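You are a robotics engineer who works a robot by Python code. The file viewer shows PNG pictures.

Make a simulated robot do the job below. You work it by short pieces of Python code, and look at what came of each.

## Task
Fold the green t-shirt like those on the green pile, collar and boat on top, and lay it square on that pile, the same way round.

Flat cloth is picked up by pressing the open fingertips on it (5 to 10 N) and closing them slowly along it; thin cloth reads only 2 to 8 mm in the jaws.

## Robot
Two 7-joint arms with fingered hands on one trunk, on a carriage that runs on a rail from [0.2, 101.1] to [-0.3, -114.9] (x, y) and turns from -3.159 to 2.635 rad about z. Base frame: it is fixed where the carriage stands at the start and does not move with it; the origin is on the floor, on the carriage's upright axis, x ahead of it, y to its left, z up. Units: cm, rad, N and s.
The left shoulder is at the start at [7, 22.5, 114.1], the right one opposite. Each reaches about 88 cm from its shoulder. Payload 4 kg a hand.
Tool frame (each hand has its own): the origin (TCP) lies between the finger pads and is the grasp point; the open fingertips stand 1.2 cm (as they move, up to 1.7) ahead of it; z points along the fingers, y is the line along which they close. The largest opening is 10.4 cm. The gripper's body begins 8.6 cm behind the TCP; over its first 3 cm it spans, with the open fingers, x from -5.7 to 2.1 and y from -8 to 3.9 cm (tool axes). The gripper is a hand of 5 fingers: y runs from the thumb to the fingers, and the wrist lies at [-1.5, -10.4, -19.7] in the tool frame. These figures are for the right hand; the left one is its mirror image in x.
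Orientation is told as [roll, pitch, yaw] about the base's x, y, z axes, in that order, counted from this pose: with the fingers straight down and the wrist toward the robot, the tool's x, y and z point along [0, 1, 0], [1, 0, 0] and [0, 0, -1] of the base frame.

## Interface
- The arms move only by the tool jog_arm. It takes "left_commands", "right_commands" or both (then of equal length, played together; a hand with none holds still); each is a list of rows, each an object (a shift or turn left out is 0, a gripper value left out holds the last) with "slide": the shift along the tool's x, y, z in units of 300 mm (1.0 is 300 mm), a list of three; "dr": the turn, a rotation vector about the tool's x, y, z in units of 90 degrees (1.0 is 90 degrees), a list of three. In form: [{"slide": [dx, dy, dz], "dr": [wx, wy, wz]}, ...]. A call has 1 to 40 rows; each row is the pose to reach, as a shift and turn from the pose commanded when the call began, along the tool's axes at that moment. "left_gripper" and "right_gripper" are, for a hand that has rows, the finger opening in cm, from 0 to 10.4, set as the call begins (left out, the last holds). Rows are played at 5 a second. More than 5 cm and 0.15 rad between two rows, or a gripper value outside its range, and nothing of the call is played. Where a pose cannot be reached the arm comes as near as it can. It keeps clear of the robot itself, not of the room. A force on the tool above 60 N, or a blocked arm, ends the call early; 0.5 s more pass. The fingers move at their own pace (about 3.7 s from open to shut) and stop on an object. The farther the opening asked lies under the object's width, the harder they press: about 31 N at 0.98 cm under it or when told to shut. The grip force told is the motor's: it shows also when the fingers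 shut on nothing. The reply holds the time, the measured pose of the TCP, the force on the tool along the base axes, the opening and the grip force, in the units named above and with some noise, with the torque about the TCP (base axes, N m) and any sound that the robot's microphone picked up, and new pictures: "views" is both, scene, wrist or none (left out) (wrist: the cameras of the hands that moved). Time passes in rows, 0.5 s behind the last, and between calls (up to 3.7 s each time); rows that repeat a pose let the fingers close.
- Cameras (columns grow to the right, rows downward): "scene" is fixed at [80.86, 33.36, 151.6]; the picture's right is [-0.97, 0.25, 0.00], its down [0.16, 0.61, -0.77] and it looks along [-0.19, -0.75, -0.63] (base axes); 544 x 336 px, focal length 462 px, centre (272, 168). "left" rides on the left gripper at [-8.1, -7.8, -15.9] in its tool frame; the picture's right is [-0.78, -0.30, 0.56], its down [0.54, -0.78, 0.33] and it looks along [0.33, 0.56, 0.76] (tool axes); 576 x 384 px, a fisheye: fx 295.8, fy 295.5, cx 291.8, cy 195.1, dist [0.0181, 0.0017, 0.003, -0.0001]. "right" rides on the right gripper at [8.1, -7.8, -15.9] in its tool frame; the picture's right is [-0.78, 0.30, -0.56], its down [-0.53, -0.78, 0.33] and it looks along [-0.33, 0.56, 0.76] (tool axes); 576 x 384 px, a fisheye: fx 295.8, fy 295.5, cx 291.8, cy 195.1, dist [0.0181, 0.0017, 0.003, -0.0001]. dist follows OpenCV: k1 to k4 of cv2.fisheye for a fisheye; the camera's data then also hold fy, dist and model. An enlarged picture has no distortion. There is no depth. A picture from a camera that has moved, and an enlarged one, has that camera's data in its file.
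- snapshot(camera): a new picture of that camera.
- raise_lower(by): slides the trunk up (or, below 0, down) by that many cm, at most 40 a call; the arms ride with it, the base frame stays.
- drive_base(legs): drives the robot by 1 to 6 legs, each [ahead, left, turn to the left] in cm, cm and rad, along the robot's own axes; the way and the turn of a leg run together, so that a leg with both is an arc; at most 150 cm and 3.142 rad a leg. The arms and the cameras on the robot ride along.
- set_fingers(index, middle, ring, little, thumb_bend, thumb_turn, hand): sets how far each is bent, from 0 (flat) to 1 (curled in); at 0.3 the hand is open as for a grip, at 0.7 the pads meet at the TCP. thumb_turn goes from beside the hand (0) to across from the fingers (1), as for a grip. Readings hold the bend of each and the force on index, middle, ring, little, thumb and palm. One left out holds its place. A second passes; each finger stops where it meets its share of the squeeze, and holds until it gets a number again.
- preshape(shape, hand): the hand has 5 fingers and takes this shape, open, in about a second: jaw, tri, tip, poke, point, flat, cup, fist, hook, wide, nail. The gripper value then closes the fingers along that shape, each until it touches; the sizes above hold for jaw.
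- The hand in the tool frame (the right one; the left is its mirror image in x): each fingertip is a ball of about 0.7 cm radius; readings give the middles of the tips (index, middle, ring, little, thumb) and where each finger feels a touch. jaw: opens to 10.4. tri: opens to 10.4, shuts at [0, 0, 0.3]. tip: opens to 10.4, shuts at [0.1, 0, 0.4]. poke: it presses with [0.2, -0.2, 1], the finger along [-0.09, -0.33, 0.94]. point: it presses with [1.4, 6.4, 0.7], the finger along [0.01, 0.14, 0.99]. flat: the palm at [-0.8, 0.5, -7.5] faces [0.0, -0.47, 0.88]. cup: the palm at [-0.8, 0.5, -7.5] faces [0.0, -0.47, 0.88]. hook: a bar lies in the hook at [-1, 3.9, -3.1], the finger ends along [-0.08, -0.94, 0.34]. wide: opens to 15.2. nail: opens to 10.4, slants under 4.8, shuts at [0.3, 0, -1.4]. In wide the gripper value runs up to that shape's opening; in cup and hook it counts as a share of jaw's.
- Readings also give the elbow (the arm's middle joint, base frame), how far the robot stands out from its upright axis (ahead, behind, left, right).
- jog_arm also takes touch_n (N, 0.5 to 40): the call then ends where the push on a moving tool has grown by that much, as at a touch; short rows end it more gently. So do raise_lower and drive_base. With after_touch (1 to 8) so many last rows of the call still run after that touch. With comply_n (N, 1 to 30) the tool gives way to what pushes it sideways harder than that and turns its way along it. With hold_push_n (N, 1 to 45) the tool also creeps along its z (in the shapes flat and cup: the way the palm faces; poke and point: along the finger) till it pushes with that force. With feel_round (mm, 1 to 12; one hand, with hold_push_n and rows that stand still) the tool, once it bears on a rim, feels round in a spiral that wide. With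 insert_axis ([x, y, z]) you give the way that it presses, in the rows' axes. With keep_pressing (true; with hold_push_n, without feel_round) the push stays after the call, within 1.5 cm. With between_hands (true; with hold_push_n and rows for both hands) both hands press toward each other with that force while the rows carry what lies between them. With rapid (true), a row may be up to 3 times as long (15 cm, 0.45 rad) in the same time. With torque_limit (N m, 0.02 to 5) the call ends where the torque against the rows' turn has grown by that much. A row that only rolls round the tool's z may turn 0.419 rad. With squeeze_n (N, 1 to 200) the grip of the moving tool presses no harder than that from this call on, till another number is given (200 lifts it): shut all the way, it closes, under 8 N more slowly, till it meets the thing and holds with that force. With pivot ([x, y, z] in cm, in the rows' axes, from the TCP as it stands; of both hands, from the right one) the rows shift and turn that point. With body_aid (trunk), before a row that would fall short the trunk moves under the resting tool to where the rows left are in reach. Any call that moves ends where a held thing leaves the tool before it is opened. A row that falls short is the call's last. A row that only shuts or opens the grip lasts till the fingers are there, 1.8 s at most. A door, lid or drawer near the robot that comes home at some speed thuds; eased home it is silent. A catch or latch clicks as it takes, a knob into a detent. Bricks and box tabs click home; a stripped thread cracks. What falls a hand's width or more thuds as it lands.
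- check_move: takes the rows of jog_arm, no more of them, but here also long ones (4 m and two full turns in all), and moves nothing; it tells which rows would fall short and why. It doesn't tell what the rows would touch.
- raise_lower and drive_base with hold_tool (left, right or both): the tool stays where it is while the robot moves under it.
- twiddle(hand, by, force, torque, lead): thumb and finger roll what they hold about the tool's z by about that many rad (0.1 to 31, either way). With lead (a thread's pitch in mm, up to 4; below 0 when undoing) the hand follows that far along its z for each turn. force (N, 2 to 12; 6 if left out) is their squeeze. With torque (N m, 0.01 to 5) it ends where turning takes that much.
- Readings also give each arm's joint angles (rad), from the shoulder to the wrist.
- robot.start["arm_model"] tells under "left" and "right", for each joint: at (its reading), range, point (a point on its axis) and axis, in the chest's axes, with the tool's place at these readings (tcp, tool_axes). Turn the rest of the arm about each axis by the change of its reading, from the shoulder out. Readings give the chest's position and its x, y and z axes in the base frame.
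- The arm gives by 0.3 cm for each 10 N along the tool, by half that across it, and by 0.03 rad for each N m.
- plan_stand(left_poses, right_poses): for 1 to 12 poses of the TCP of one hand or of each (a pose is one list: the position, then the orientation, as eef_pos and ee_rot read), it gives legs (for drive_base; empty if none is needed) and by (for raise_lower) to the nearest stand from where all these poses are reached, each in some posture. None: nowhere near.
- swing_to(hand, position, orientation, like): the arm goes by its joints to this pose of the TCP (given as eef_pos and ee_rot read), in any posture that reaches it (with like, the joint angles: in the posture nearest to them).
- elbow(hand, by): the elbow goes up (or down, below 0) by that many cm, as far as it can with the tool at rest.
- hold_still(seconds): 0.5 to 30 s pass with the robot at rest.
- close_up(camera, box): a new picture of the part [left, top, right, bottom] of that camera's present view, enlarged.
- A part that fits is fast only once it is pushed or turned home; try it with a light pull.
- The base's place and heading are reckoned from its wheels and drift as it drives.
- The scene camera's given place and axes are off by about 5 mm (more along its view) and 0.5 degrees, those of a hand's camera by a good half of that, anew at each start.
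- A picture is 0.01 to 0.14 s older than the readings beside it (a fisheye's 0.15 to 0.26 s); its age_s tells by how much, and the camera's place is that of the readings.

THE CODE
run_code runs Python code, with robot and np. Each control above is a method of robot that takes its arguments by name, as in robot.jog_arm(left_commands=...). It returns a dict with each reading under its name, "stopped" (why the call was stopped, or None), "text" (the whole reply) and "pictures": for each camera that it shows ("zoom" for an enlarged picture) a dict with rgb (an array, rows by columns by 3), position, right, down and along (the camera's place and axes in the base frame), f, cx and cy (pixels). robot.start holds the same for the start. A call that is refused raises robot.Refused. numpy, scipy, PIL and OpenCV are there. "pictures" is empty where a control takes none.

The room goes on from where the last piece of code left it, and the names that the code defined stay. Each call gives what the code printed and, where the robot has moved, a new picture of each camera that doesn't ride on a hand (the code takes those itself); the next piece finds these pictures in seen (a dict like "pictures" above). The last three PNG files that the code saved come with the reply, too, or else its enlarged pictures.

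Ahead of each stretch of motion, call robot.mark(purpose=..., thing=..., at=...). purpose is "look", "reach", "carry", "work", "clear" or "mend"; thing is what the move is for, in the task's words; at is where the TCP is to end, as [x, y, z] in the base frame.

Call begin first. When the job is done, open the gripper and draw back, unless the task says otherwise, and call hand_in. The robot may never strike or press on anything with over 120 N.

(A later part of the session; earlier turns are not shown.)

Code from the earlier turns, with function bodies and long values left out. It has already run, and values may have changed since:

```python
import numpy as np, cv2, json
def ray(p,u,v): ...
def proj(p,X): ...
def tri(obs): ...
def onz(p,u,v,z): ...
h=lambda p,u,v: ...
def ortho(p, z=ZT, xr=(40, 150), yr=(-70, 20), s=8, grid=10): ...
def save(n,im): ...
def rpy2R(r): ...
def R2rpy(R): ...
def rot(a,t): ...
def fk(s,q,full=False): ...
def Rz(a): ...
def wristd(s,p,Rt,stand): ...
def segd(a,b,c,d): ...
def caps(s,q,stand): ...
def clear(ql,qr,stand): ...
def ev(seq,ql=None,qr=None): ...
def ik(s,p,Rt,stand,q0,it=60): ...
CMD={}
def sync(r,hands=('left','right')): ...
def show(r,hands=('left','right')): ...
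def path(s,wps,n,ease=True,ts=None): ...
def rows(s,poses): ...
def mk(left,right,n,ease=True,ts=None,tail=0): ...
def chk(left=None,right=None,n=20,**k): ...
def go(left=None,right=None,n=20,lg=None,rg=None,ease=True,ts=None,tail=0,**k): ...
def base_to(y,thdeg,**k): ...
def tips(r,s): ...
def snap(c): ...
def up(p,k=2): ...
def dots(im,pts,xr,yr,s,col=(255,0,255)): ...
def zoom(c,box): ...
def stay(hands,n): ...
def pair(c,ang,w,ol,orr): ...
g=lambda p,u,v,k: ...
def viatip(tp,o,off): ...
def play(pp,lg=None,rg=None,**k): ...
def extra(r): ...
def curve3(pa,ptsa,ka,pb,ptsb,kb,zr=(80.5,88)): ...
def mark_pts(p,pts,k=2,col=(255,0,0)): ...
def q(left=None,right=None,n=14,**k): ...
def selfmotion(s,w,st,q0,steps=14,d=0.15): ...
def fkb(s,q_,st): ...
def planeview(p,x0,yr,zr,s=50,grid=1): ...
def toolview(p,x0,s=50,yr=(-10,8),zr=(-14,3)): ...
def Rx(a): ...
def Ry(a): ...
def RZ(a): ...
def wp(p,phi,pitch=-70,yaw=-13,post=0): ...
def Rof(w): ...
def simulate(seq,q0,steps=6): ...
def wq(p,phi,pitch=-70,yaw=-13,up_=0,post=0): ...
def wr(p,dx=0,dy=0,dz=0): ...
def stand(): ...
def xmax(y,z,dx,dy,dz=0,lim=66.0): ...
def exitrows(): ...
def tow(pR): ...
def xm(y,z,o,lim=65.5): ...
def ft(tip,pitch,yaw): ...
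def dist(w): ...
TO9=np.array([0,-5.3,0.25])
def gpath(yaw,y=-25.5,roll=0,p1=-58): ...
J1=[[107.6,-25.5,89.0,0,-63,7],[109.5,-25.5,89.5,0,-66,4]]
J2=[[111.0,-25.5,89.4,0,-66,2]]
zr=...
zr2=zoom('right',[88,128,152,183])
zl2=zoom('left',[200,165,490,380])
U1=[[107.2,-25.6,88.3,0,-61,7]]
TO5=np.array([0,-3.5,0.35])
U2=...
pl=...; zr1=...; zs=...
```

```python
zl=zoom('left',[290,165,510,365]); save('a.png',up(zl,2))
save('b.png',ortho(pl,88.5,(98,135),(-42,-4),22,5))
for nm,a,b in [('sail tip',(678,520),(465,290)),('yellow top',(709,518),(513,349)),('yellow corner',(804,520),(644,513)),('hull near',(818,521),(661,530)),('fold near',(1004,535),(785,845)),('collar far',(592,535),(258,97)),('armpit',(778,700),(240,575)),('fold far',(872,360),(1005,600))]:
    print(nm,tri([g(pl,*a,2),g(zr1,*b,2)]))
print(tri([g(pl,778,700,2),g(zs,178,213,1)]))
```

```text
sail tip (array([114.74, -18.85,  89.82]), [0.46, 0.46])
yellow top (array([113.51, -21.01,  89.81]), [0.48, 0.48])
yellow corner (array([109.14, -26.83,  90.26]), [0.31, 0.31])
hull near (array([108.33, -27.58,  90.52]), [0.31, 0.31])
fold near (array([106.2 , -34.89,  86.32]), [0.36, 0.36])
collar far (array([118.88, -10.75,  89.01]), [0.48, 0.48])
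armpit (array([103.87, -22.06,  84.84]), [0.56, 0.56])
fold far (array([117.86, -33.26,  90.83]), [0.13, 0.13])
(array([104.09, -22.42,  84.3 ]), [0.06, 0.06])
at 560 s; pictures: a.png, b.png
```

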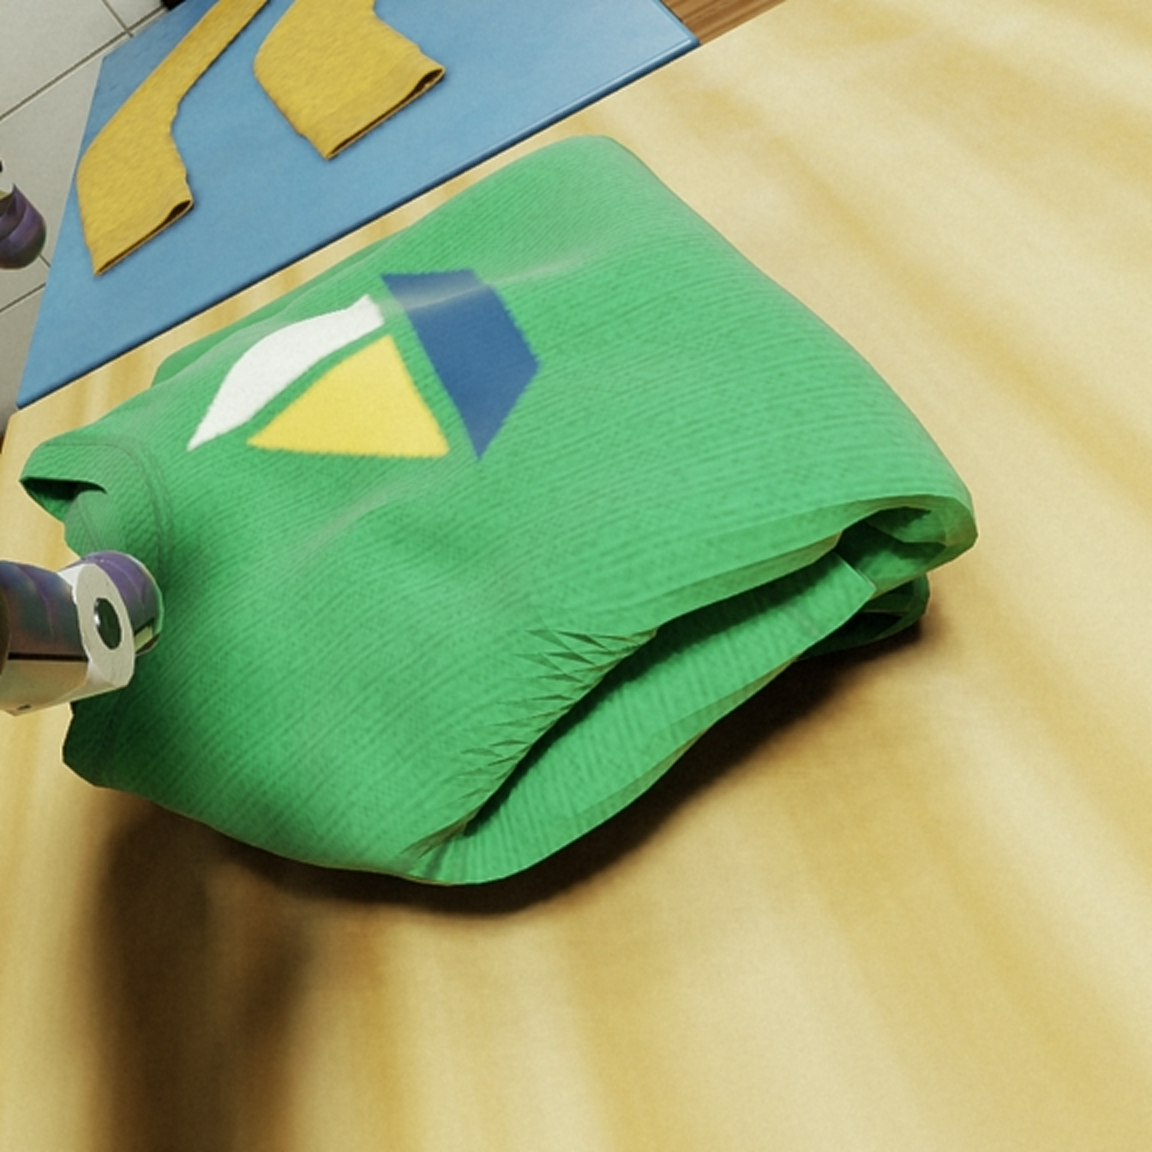

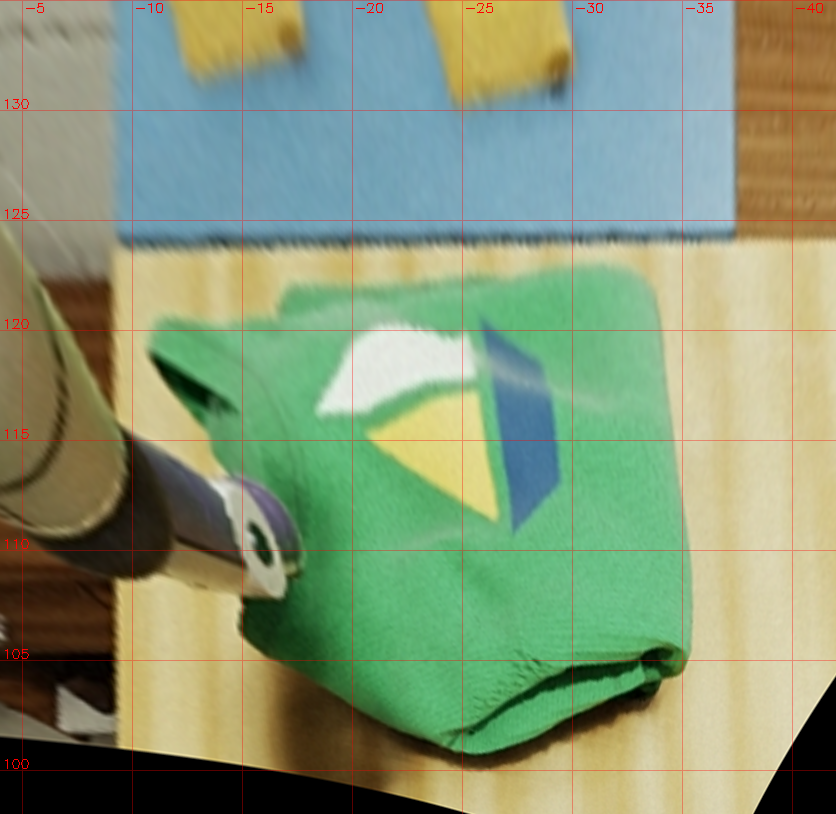

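```python
robot.mark(purpose='reach',thing='green t-shirt',at=[105,-26.5,83.5])
keep=CMD['left']
r=robot.set_fingers(index=0.19,middle=0.17,ring=0.19,little=0.15,thumb_bend=0.34,thumb_turn=0.15,hand='left'); sync(r); CMD['left']=keep
print(r['left_bend'],r['left_fingertips'])
MT=np.array([1.11,8.25,-0.24])
K0=[ft([112.6,-25.5,97],-31,3)]
K1=[ft([112.6,-25.5,88.5],-31,3)]
K2=[ft([115.6,-25.5,87.6],-33,-1)]
print([dist(w) for w in K0+K1+K2])
if q(K0+K1+K2,None,n=20):
    r=go(left=K0,n=7); print(r['left_bend'],r['left_fingertips'],r['left_joint angles']); print(tips(r,'left'))
```

```text
[0.21, 0.18, 0.2, 0.14, 0.33, 0.63] [[-0.76, 7.28, -0.47], [1.14, 7.98, -0.08], [2.9, 7.39, -0.61], [4.83, 6.81, -2.76], [-5.6, -5.46, -1.02]]
[64.3, 63.65, 66.19]
    ['every row is in reach']
t 562.7 stopped None base [-0.14, -18.82, -1.228] chest [-0.03, -18.73, 95.05]
  left [105.79, -27.05, 92.47] [  0.4 -31.2   3. ] F [-0.4, 1.2, -0.4] w 13.72 g 0.0 ff [0.1, 0.0, 0.1, 0.0, 0.0, 0.0] el [54.5, -27.6, 105.0]
  >> left joints allow a turn about the tool's z of: [0.524, -0.349]
[0.2, 0.17, 0.19, 0.14, 0.34, 0.17] [[-0.69, 7.19, -0.24], [1.1, 8.07, -0.21], [2.88, 7.62, -0.66], [4.79, 6.66, -2.76], [-10.21, -3.35, -5.74]] [2.072, 0.81, 1.932, 0.59, -2.316, -0.302, -0.059]
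[[111.84817641 -27.42728984  96.39249295]
 [112.51610906 -25.59993683  96.83300054]
 [111.80021407 -23.85798559  96.99578952]
 [109.78909979 -22.06483929  98.30718028]
 [100.53043729 -37.5875471   95.58629606]]
at 563 s; pictures: scene
```

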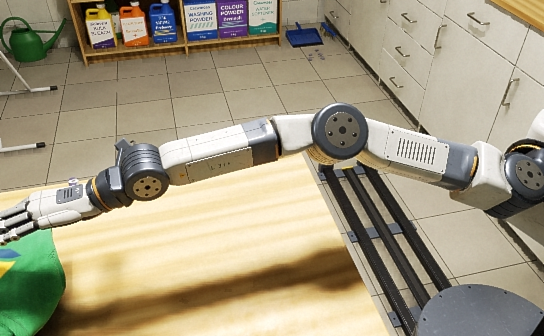

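```python
MT=np.array([1.1,8.07,-0.21])
K1=[ft([112.3,-25.5,88.0],-32,3)]
r=go(left=K1,n=8)
robot.mark(purpose='work',thing='green t-shirt',at=[108.8,-26.5,83])
r=play(stay(['left'],5),hold_push_n=7); t0=tips(r,'left'); print(t0)
pl_a=snap('left'); zr_a=zoom('right',[88,128,152,183]); zs_a=zoom('scene',[0,215,120,335])
K2=[ft([t0[1][0]+1.7,-25.5,t0[1][2]],-32,1)]
if q(K2,None,n=6):
    r=go(left=K2,n=7,hold_push_n=7); print(tips(r,'left'))
pl=snap('left'); zr1=zoom('right',[88,128,152,183]); zs=zoom('scene',[0,215,120,335])
save('a.png',np.hstack([zs_a['rgb'],zs['rgb']])); save('b.png',np.hstack([zr_a['rgb'],zr1['rgb']])); save('c.png',np.hstack([pl_a['rgb'],pl['rgb']]))
```

```text
t 564.7 stopped None base [-0.14, -18.82, -1.228] chest [-0.06, -18.72, 95.05]
  left [105.69, -27.01, 83.61] [  0.  -32.4   3.1] F [0.0, 1.4, 0.9] w 13.75 g 0.1 ff [0.0, 0.0, 0.0, 0.1, 0.1, 0.0] el [55.19, -27.6, 102.6]
  >> left joints allow a turn about the tool's z of: [0.175, 0.0]
t 566.2 stopped None base [-0.14, -18.82, -1.228] chest [-0.13, -18.72, 95.05]
  left [106.11, -27.02, 83.18] [  0.1 -32.8   3. ] F [-2.2, 1.0, 3.0] w 13.82 g 0.1 ff [0.0, 0.0, 0.1, 0.1, 0.0, 0.0] el [55.5, -27.6, 101.4]
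  >> left_mean force: [-1.19, 1.43, 1.94]
  >> right_mean force: [0.59, 0.14, -0.79]
  >> left joints allow a turn about the tool's z of: [0.0, 0.0]
[[112.11724391 -27.45923629  87.549015  ]
 [112.83589342 -25.60882578  87.74426829]
 [111.99886675 -23.83093202  87.86460178]
 [109.95642663 -22.02885902  89.11387006]
 [100.73643472 -37.5349721   86.17572329]]
    ['every row is in reach']
t 568.1 stopped None base [-0.14, -18.82, -1.228] chest [-0.11, -18.71, 95.05]
  left [107.88, -26.71, 83.2] [ -0.1 -32.1   1.1] F [-3.1, 1.3, 2.8] w 13.79 g 0.2 ff [0.0, 0.0, 0.0, 0.0, 0.0, 0.1] el [56.7, -25.1, 97.4]
  >> left joints allow a turn about the tool's z of: [0.0, 0.0]
[[113.91984164 -27.34448293  87.49952839]
 [114.70530268 -25.51979435  87.67886747]
 [113.93271715 -23.71315014  87.8019459 ]
 [111.96987283 -21.83590693  89.06800281]
 [102.1766703  -37.018717    86.30106179]]
at 568 s; pictures: scene, a.png, b.png, c.png
```

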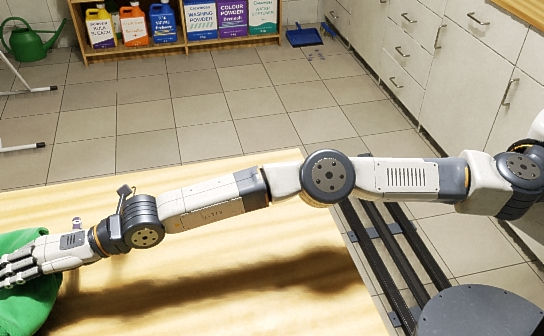

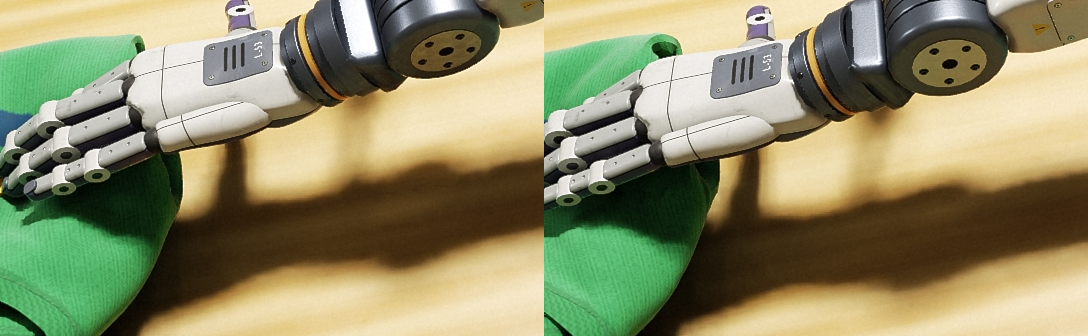

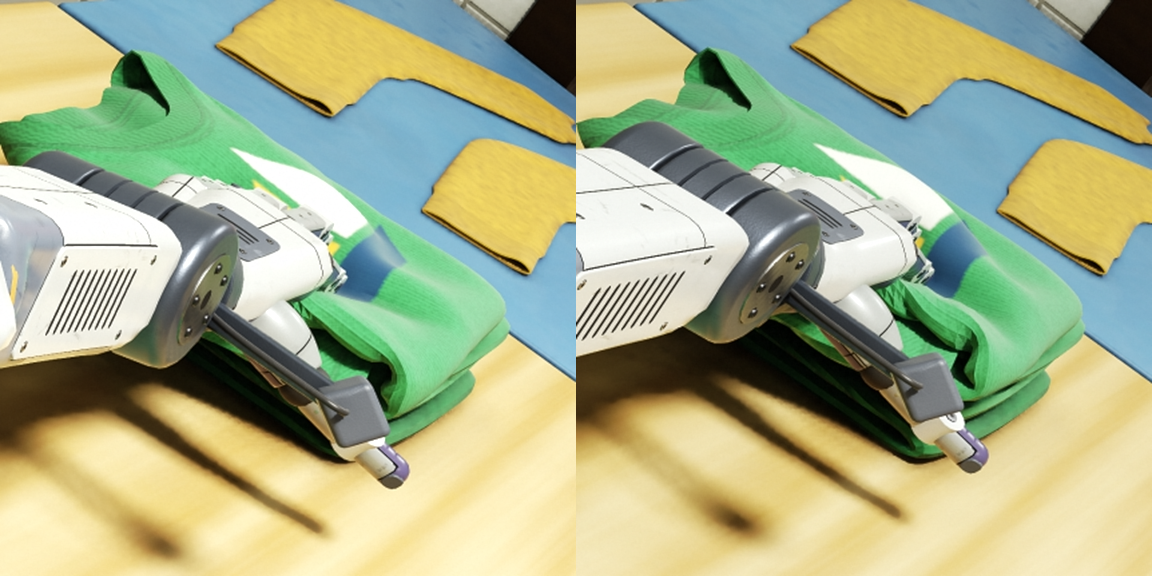

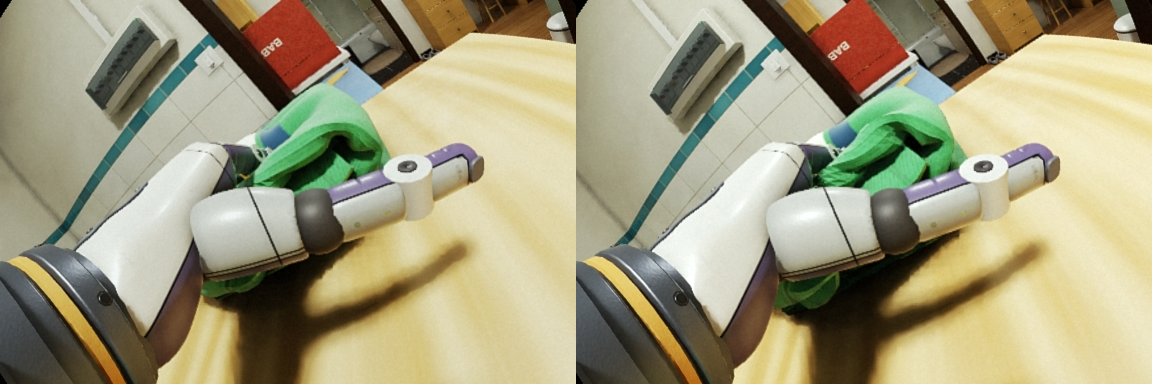

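```python
K3=[ft([114.5,-25.3,93],-32,1),ft([111,-21.5,103],-34,5)]
robot.mark(purpose='clear',thing='green t-shirt',at=K3[-1][:3])
if q(K3,None,n=10):
    r=go(left=K3,n=10); print(r['left_joint angles'])
    keep=CMD['left']
    robot.mark(purpose='reach',thing='green t-shirt',at=[107.5,-21,87.5])
    r=robot.preshape(shape='jaw',hand='left'); sync(r); CMD['left']=keep; print(r['left_bend'],r['left_fingertips'])
    pl=snap('left'); zr1=zoom('right',[84,128,152,186]); zs=zoom('scene',[0,215,120,335])
    save('a.png',up(zs,2)); save('b.png',up(zr1,2)); save('c.png',up(pl,2)); print(pl['position'])
```

```text
['every row is in reach']
t 570.6 stopped None base [-0.14, -18.82, -1.228] chest [-0.04, -18.74, 95.05]
  left [104.7, -23.16, 98.06] [  0.1 -33.3   5. ] F [-0.8, 1.5, -0.5] w 13.72 g 0.1 ff [0.0, 0.1, 0.0, 0.1, 0.1, 0.0] el [53.2, -26.6, 109.2]
  >> left joints allow a turn about the tool's z of: [0.698, -0.524]
[2.251, 0.768, 1.841, 0.702, -2.279, -0.288, -0.187]
[0.33, 0.3, 0.3, 0.3, 0.33, 0.96] [[-0.48, 5.42, 0.4], [1.12, 5.89, 0.41], [2.84, 6.05, 0.02], [4.32, 5.62, -1.91], [-0.31, -6.03, 0.19]]
[ 90.14 -32.58 107.17]
at 572 s; pictures: scene, a.png, b.png, c.png
```

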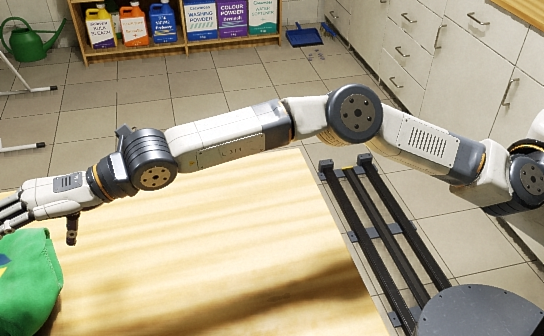

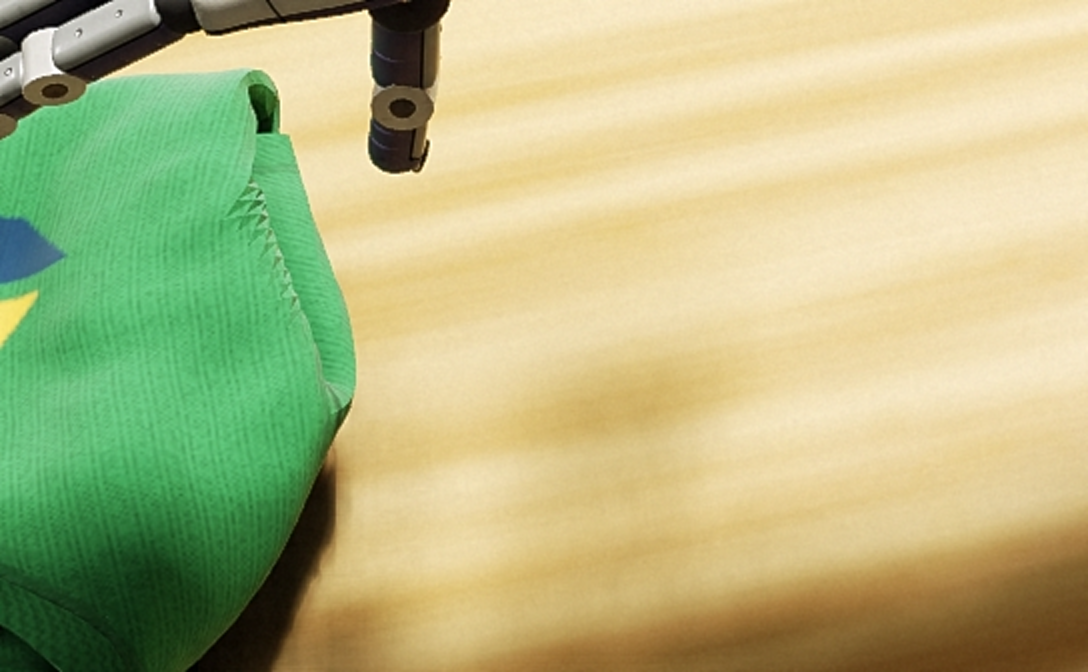

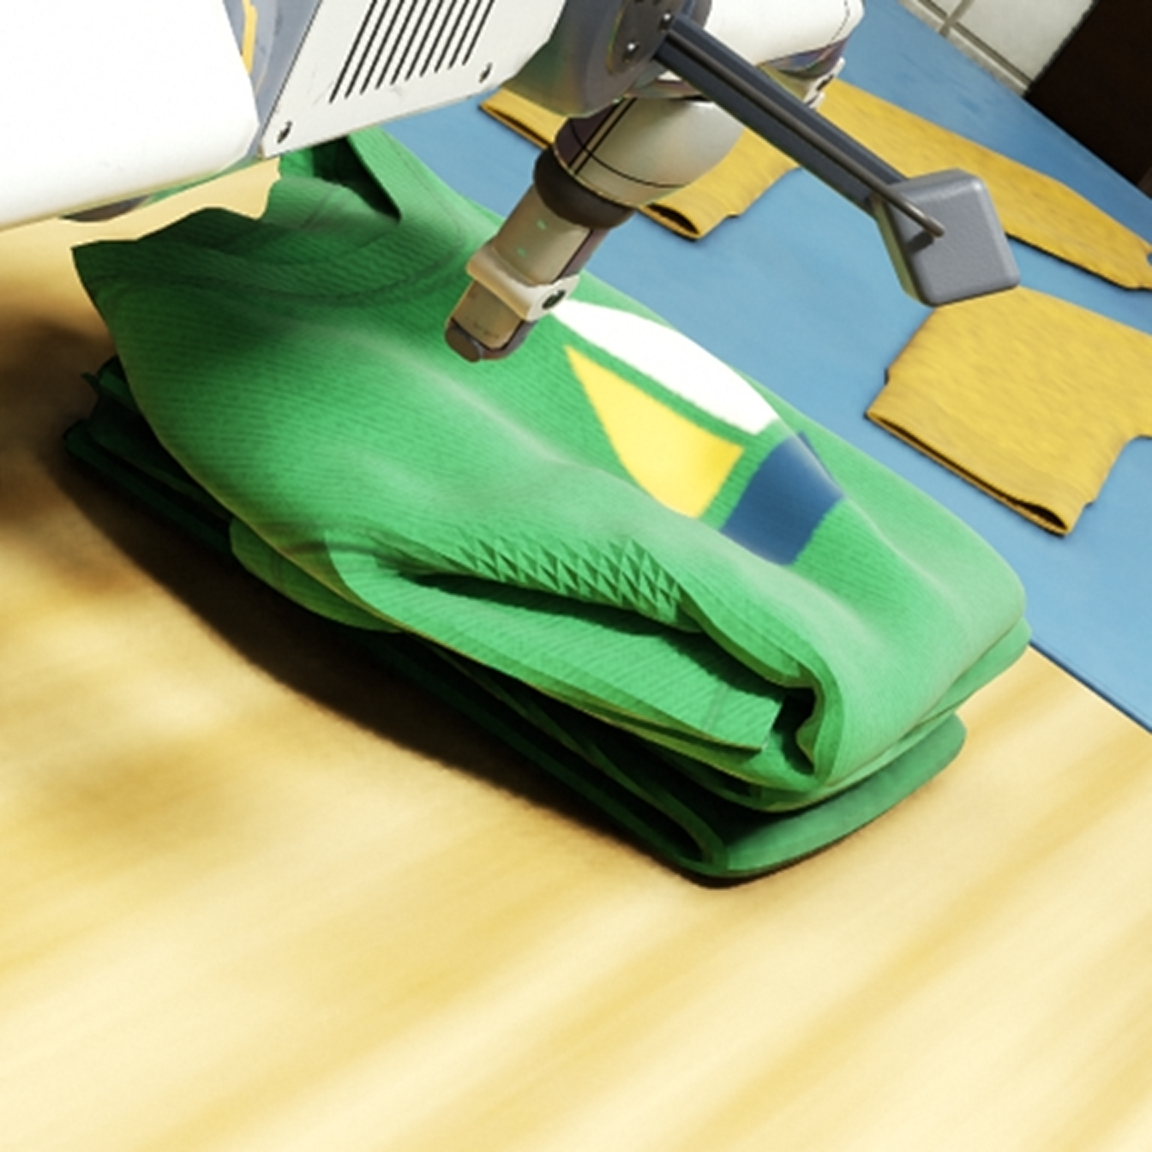

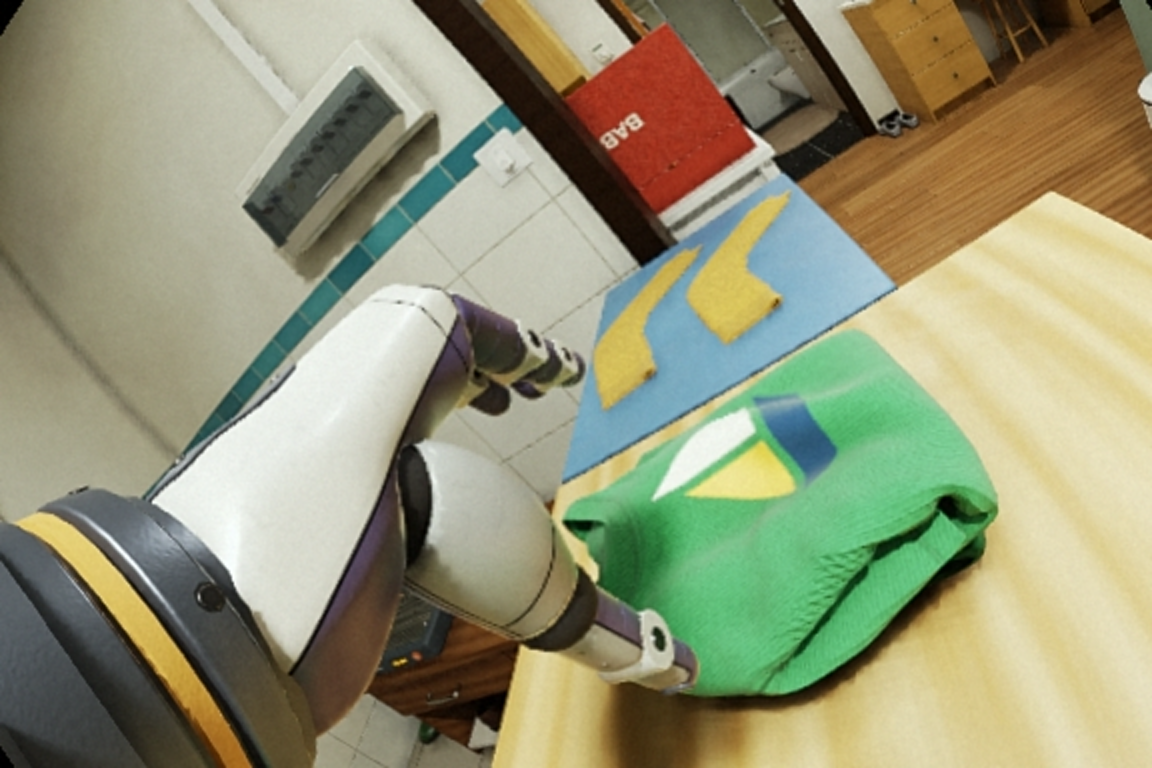

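```python
G1=[[float(v) for v in viatip([101.2,-21,90],(0,-50,7),TO9)],[float(v) for v in viatip([101.6,-20,83.6],(0,-58,7),TO9)]]
print(np.round(G1,1),[dist(w) for w in G1])
if q(G1,None,n=10):
    r=go(left=G1,n=10,lg=9); print(r['left_joint angles']); print(tips(r,'left')[4])
    pl=snap('left'); zs=zoom('scene',[0,215,120,335])
    save('a.png',planeview(pl,106,(-38,-12),(79,95),s=40)); save('b.png',up(zs,2)); save('c.png',up(pl,2)); print(pl['position'])
```

```text
[[104.4 -20.6  94.2   0.  -50.    7. ]
 [104.2 -19.7  88.2   0.  -58.    7. ]] [59.31, 58.71]
    ['every row is in reach']
t 576.9 stopped None base [-0.14, -18.82, -1.228] chest [-0.05, -18.72, 95.05]
  left [104.2, -19.7, 88.29] [  0.2 -58.1   6.7] F [-1.1, 2.7, -0.7] w 8.86 g 0.1 ff [0.0, 0.0, 0.1, 0.0, 0.0, 0.0] el [55.0, -22.6, 107.1]
  >> left joints allow a turn about the tool's z of: [0.0, -1.396]
[2.313, 0.923, 2.283, 1.077, -2.826, 0.719, -0.047]
[101.73800178 -19.9679491   83.70638047]
[ 87.59 -29.85  90.17]
at 577 s; pictures: scene, a.png, b.png, c.png
```

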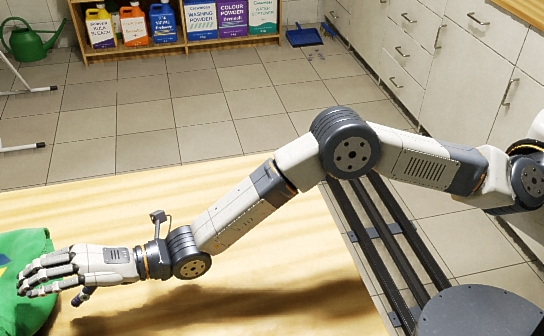

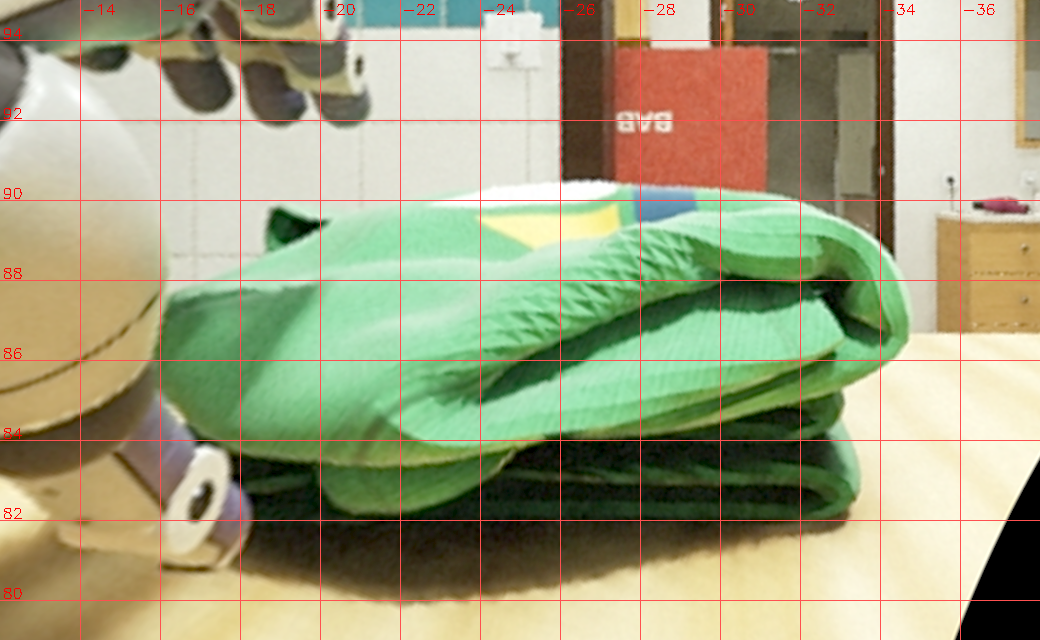

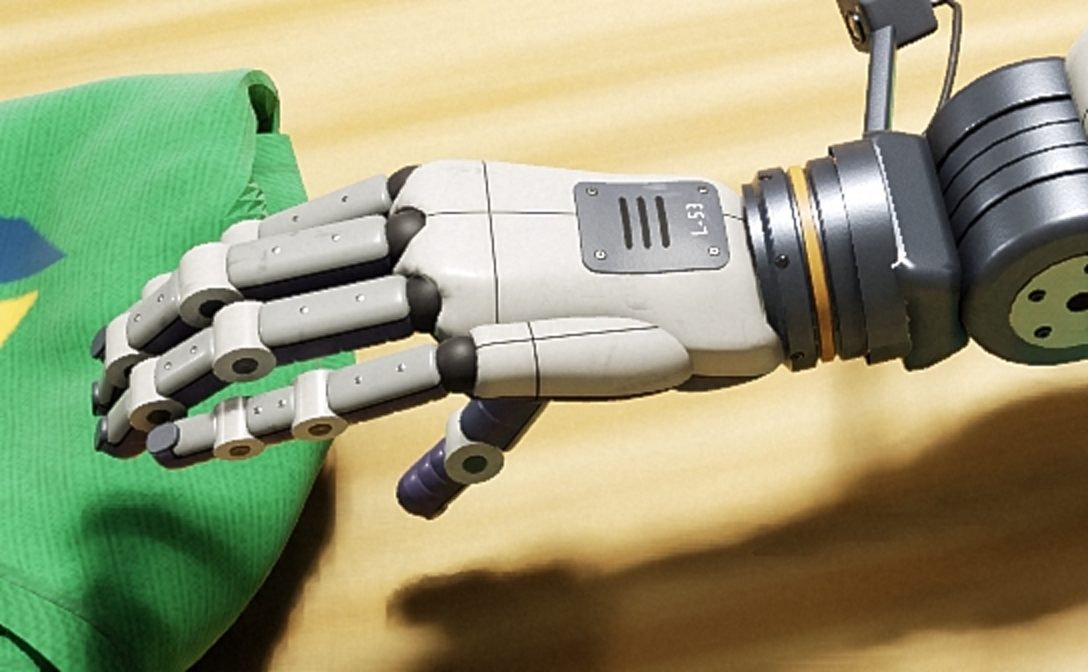

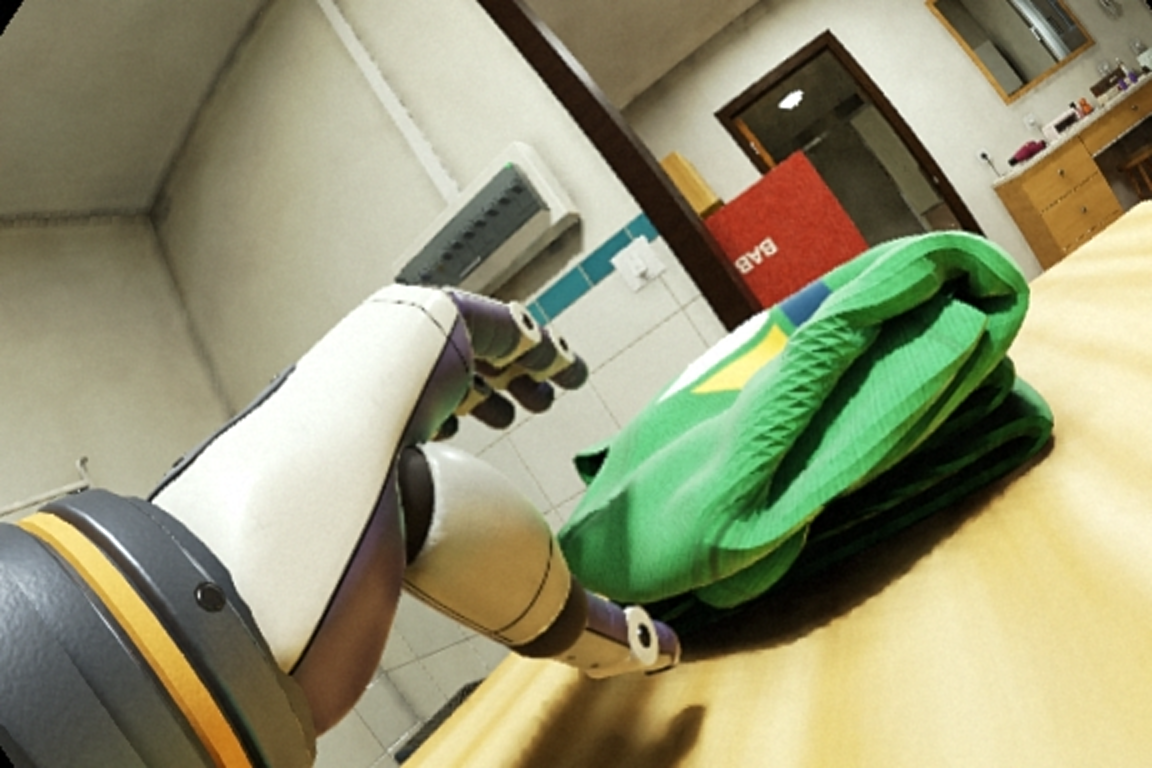

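```python
o=(0,-58,14)
N1=[[float(v) for v in viatip(t,oo,TO9)] for t,oo in [([102.3,-24.8,82.7],(0,-58,10)),([104.8,-25.6,82.2],o),([107.0,-25.0,82.3],o),([107.1,-22.0,82.6],(0,-58,16))]]
N2=[[float(v) for v in viatip([106.5,-21.7,86.9],(0,-61,17),np.array([0,-1.15,0.35]))]]
print(np.round(N1,1),np.round(N2,1))
N3=[[107.8,-20,90.5,8,-62,12],[109.6,-18,91,10,-63,5],[111.0,-16.5,89,5,-63,0]]
print([dist(w) for w in N1+N2+N3])
if q(N1+N2+N3,None,n=36):
    r=go(left=N1,n=13,touch_n=8); print(tips(r,'left')[4],r['left_joint angles'])
    pl=snap('left'); zs=zoom('scene',[0,215,120,335])
    save('a.png',planeview(pl,106,(-38,-12),(79,95),s=40)); save('b.png',up(zs,2)); save('c.png',up(pl,2)); print(pl['position'])
```

```text
[[104.9 -24.3  87.3   0.  -58.   10. ]
 [107.3 -25.   86.8   0.  -58.   14. ]
 [109.5 -24.4  86.9   0.  -58.   14. ]
 [109.6 -21.3  87.2   0.  -58.   16. ]] [[106.7 -21.6  88.1   0.  -61.   17. ]]
[60.15, 63.18, 65.23, 65.09, 62.44, 63.38, 64.35, 65.45]
Traceback (most recent call last):
  File "code207", line 7, in <module>
    if q(N1+N2+N3,None,n=36):
       ~^^^^^^^^^^^^^^^^^^^^
  File "code79", line 3, in q
    pp=mk(left,right,n,**k); r=robot.check_move(**{s+'_commands':rows(s,pp[s]) for s in pp}); t=[l for l in r['text'].splitlines() if 'fingertips' not in l]; print('   ',t); return 'every row is in reach' in r['text']
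  File "code9", line 40, in mk
    pp=path(s,w,n,ease,ts);out[s]=pp+[pp[-1]]*tail
  File "code9", line 31, in path
    Rr=Slerp(ts,Rs)(u).as_matrix()
       ~~~~~~~~~~~~^^^
ValueError: Interpolation times must be within the range [0.0, 0.9999999999999999], both inclusive.
at 577 s; pictures: none, as the robot has not moved
```

```python
from scipy.spatial.transform import Slerp as _Sl
class Slerp:
    def __init__(s,t,R): s.t=np.asarray(t); s.s=_Sl(t,R)
    def __call__(s,u): return s.s(np.clip(u,s.t[0],s.t[-1]))
if q(N1+N2+N3,None,n=36):
    r=go(left=N1,n=13,touch_n=8); print(tips(r,'left')[4],r['left_joint angles'])
    pl=snap('left'); zs=zoom('scene',[0,215,120,335])
    save('a.png',planeview(pl,106,(-38,-12),(79,95),s=40)); save('b.png',up(zs,2)); save('c.png',up(pl,2)); print(pl['position'])
```

```text
['every row is in reach']
t 582.6 stopped None base [-0.14, -18.82, -1.228] chest [-0.04, -18.72, 95.03]
  left [109.61, -21.28, 87.26] [  0.1 -57.8  16. ] F [-1.5, 2.0, -0.7] w 8.86 g 0.0 ff [0.0, 0.0, 0.1, 0.1, 0.1, 0.0] el [56.4, -26.5, 95.41]
  >> left joints allow a turn about the tool's z of: [0.175, -0.175]
[107.19369402 -21.92980443  82.57222658] [1.648, 0.92, 2.176, 0.469, -1.609, 0.387, -0.576]
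[ 94.85 -33.97  89.23]
at 583 s; pictures: scene, a.png, b.png, c.png
```

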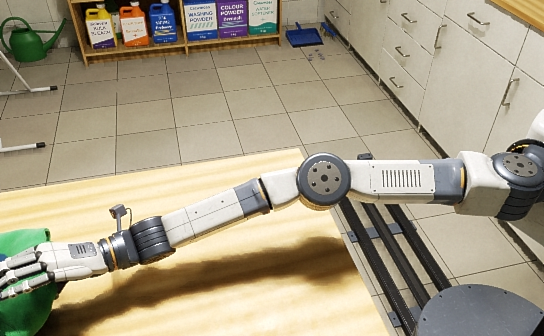

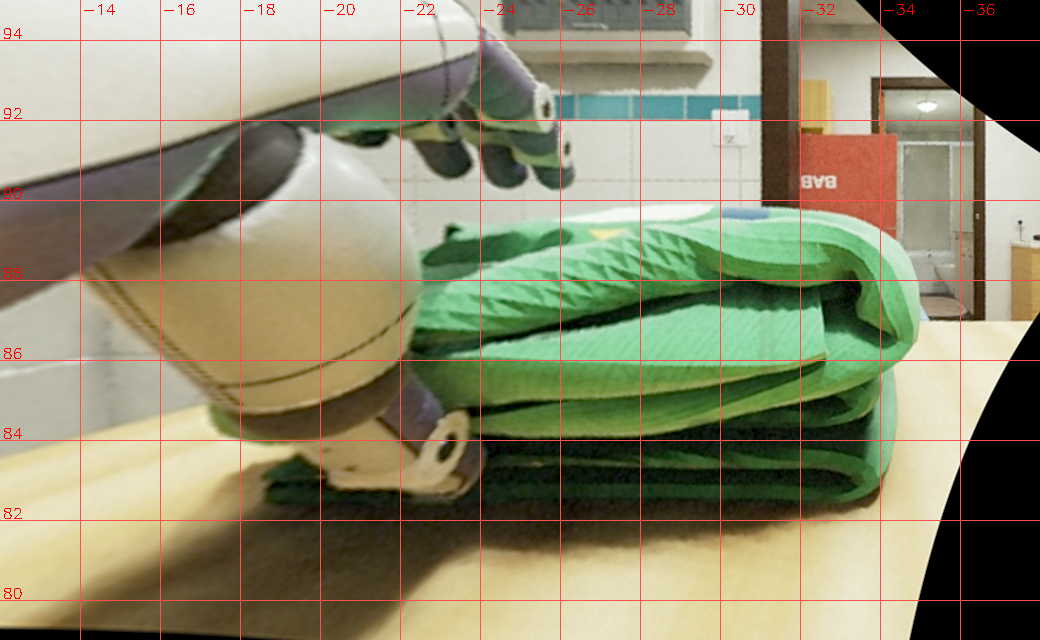

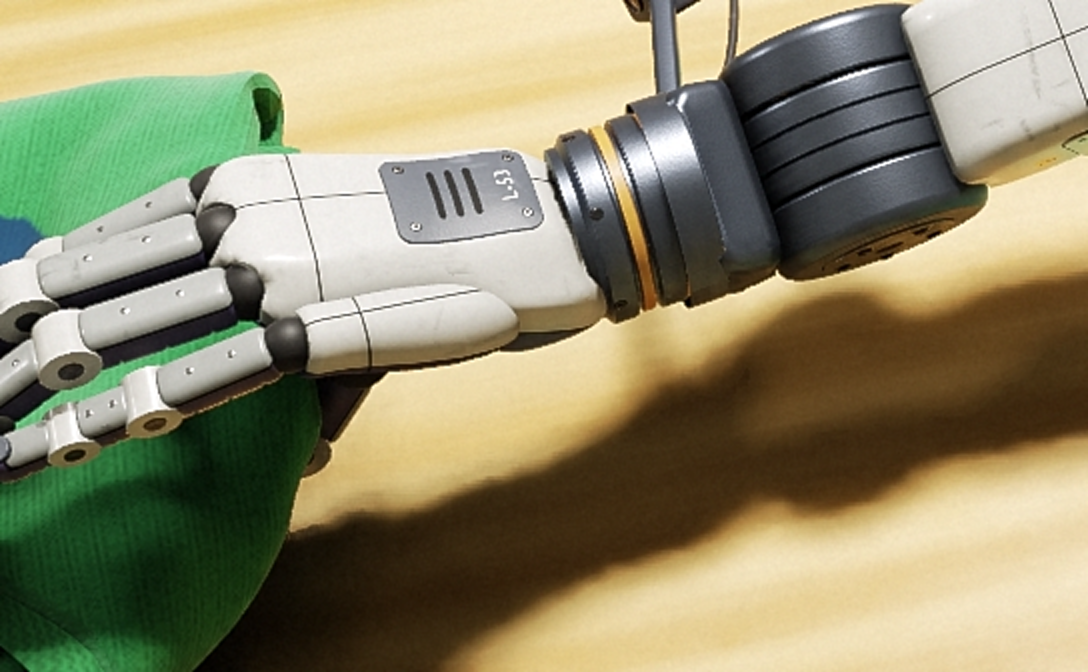

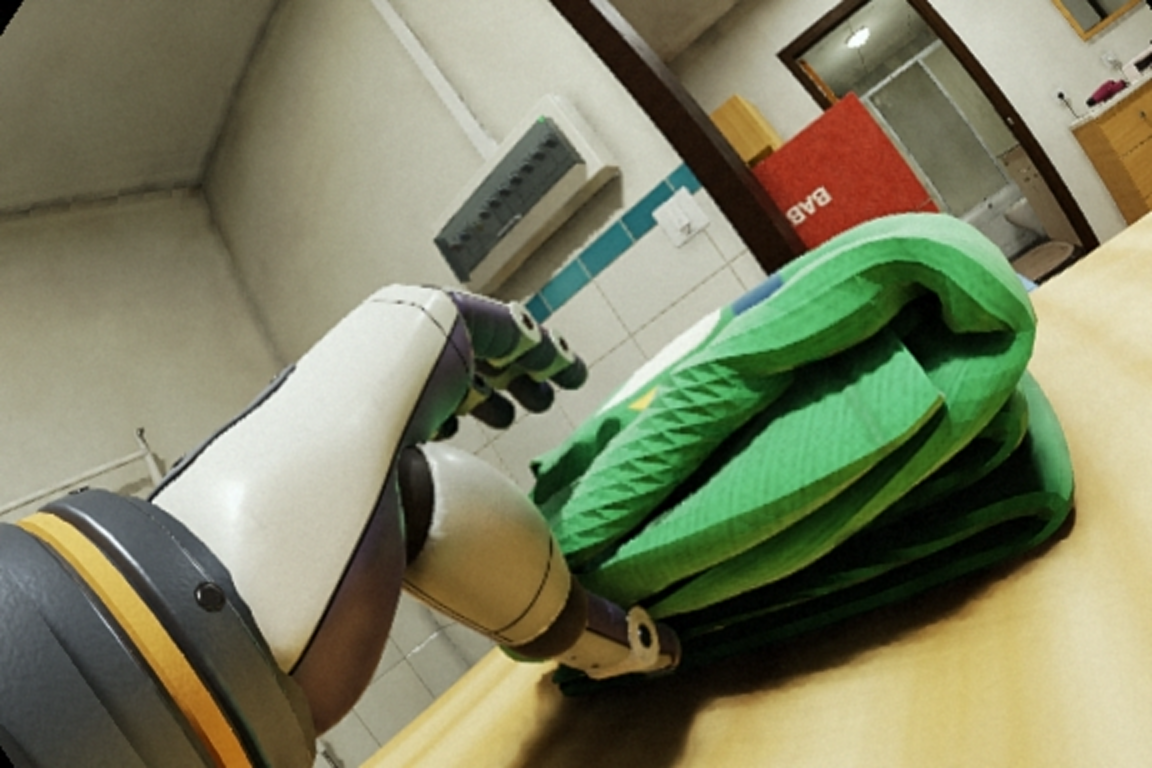

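```python
r=go(left=N2,n=16,lg=0,tail=4,ease=False); print(tips(r,'left'),r['left_joint angles'])
pl=snap('left'); zs=zoom('scene',[0,215,120,335]); zr0=zoom('right',[84,128,152,186])
save('a.png',up(zr0,2)); save('b.png',up(zs,2)); save('c.png',up(pl,2)); print(pl['position'])
```

```text
t 588.1 stopped None base [-0.14, -18.82, -1.228] chest [-0.04, -18.73, 95.03]
  left [106.74, -21.64, 88.12] [ -0.1 -60.7  16.9] F [-1.2, 1.9, -0.6] w 0.0 g 31.0 ff [0.0, 0.0, 0.0, 0.1, 0.0, 0.0] el [54.3, -32.1, 96.5]
  >> left_mean force: [-1.0, 1.94, -0.45]
  >> right_mean force: [1.24, 0.66, -0.84]
  >> left joints allow a turn about the tool's z of: [0.524, -0.524]
[[107.56038396 -21.95626247  88.21245652]
 [106.86713725 -20.27484699  88.24162802]
 [106.07840564 -18.90444745  88.13204898]
 [104.60541604 -17.78162365  88.83209778]
 [106.43279017 -21.74468007  86.68498634]] [1.665, 0.737, 1.969, 0.794, -1.808, 0.41, -0.14]
[ 92.08 -34.53  89.19]
at 589 s; pictures: scene, a.png, b.png, c.png
```

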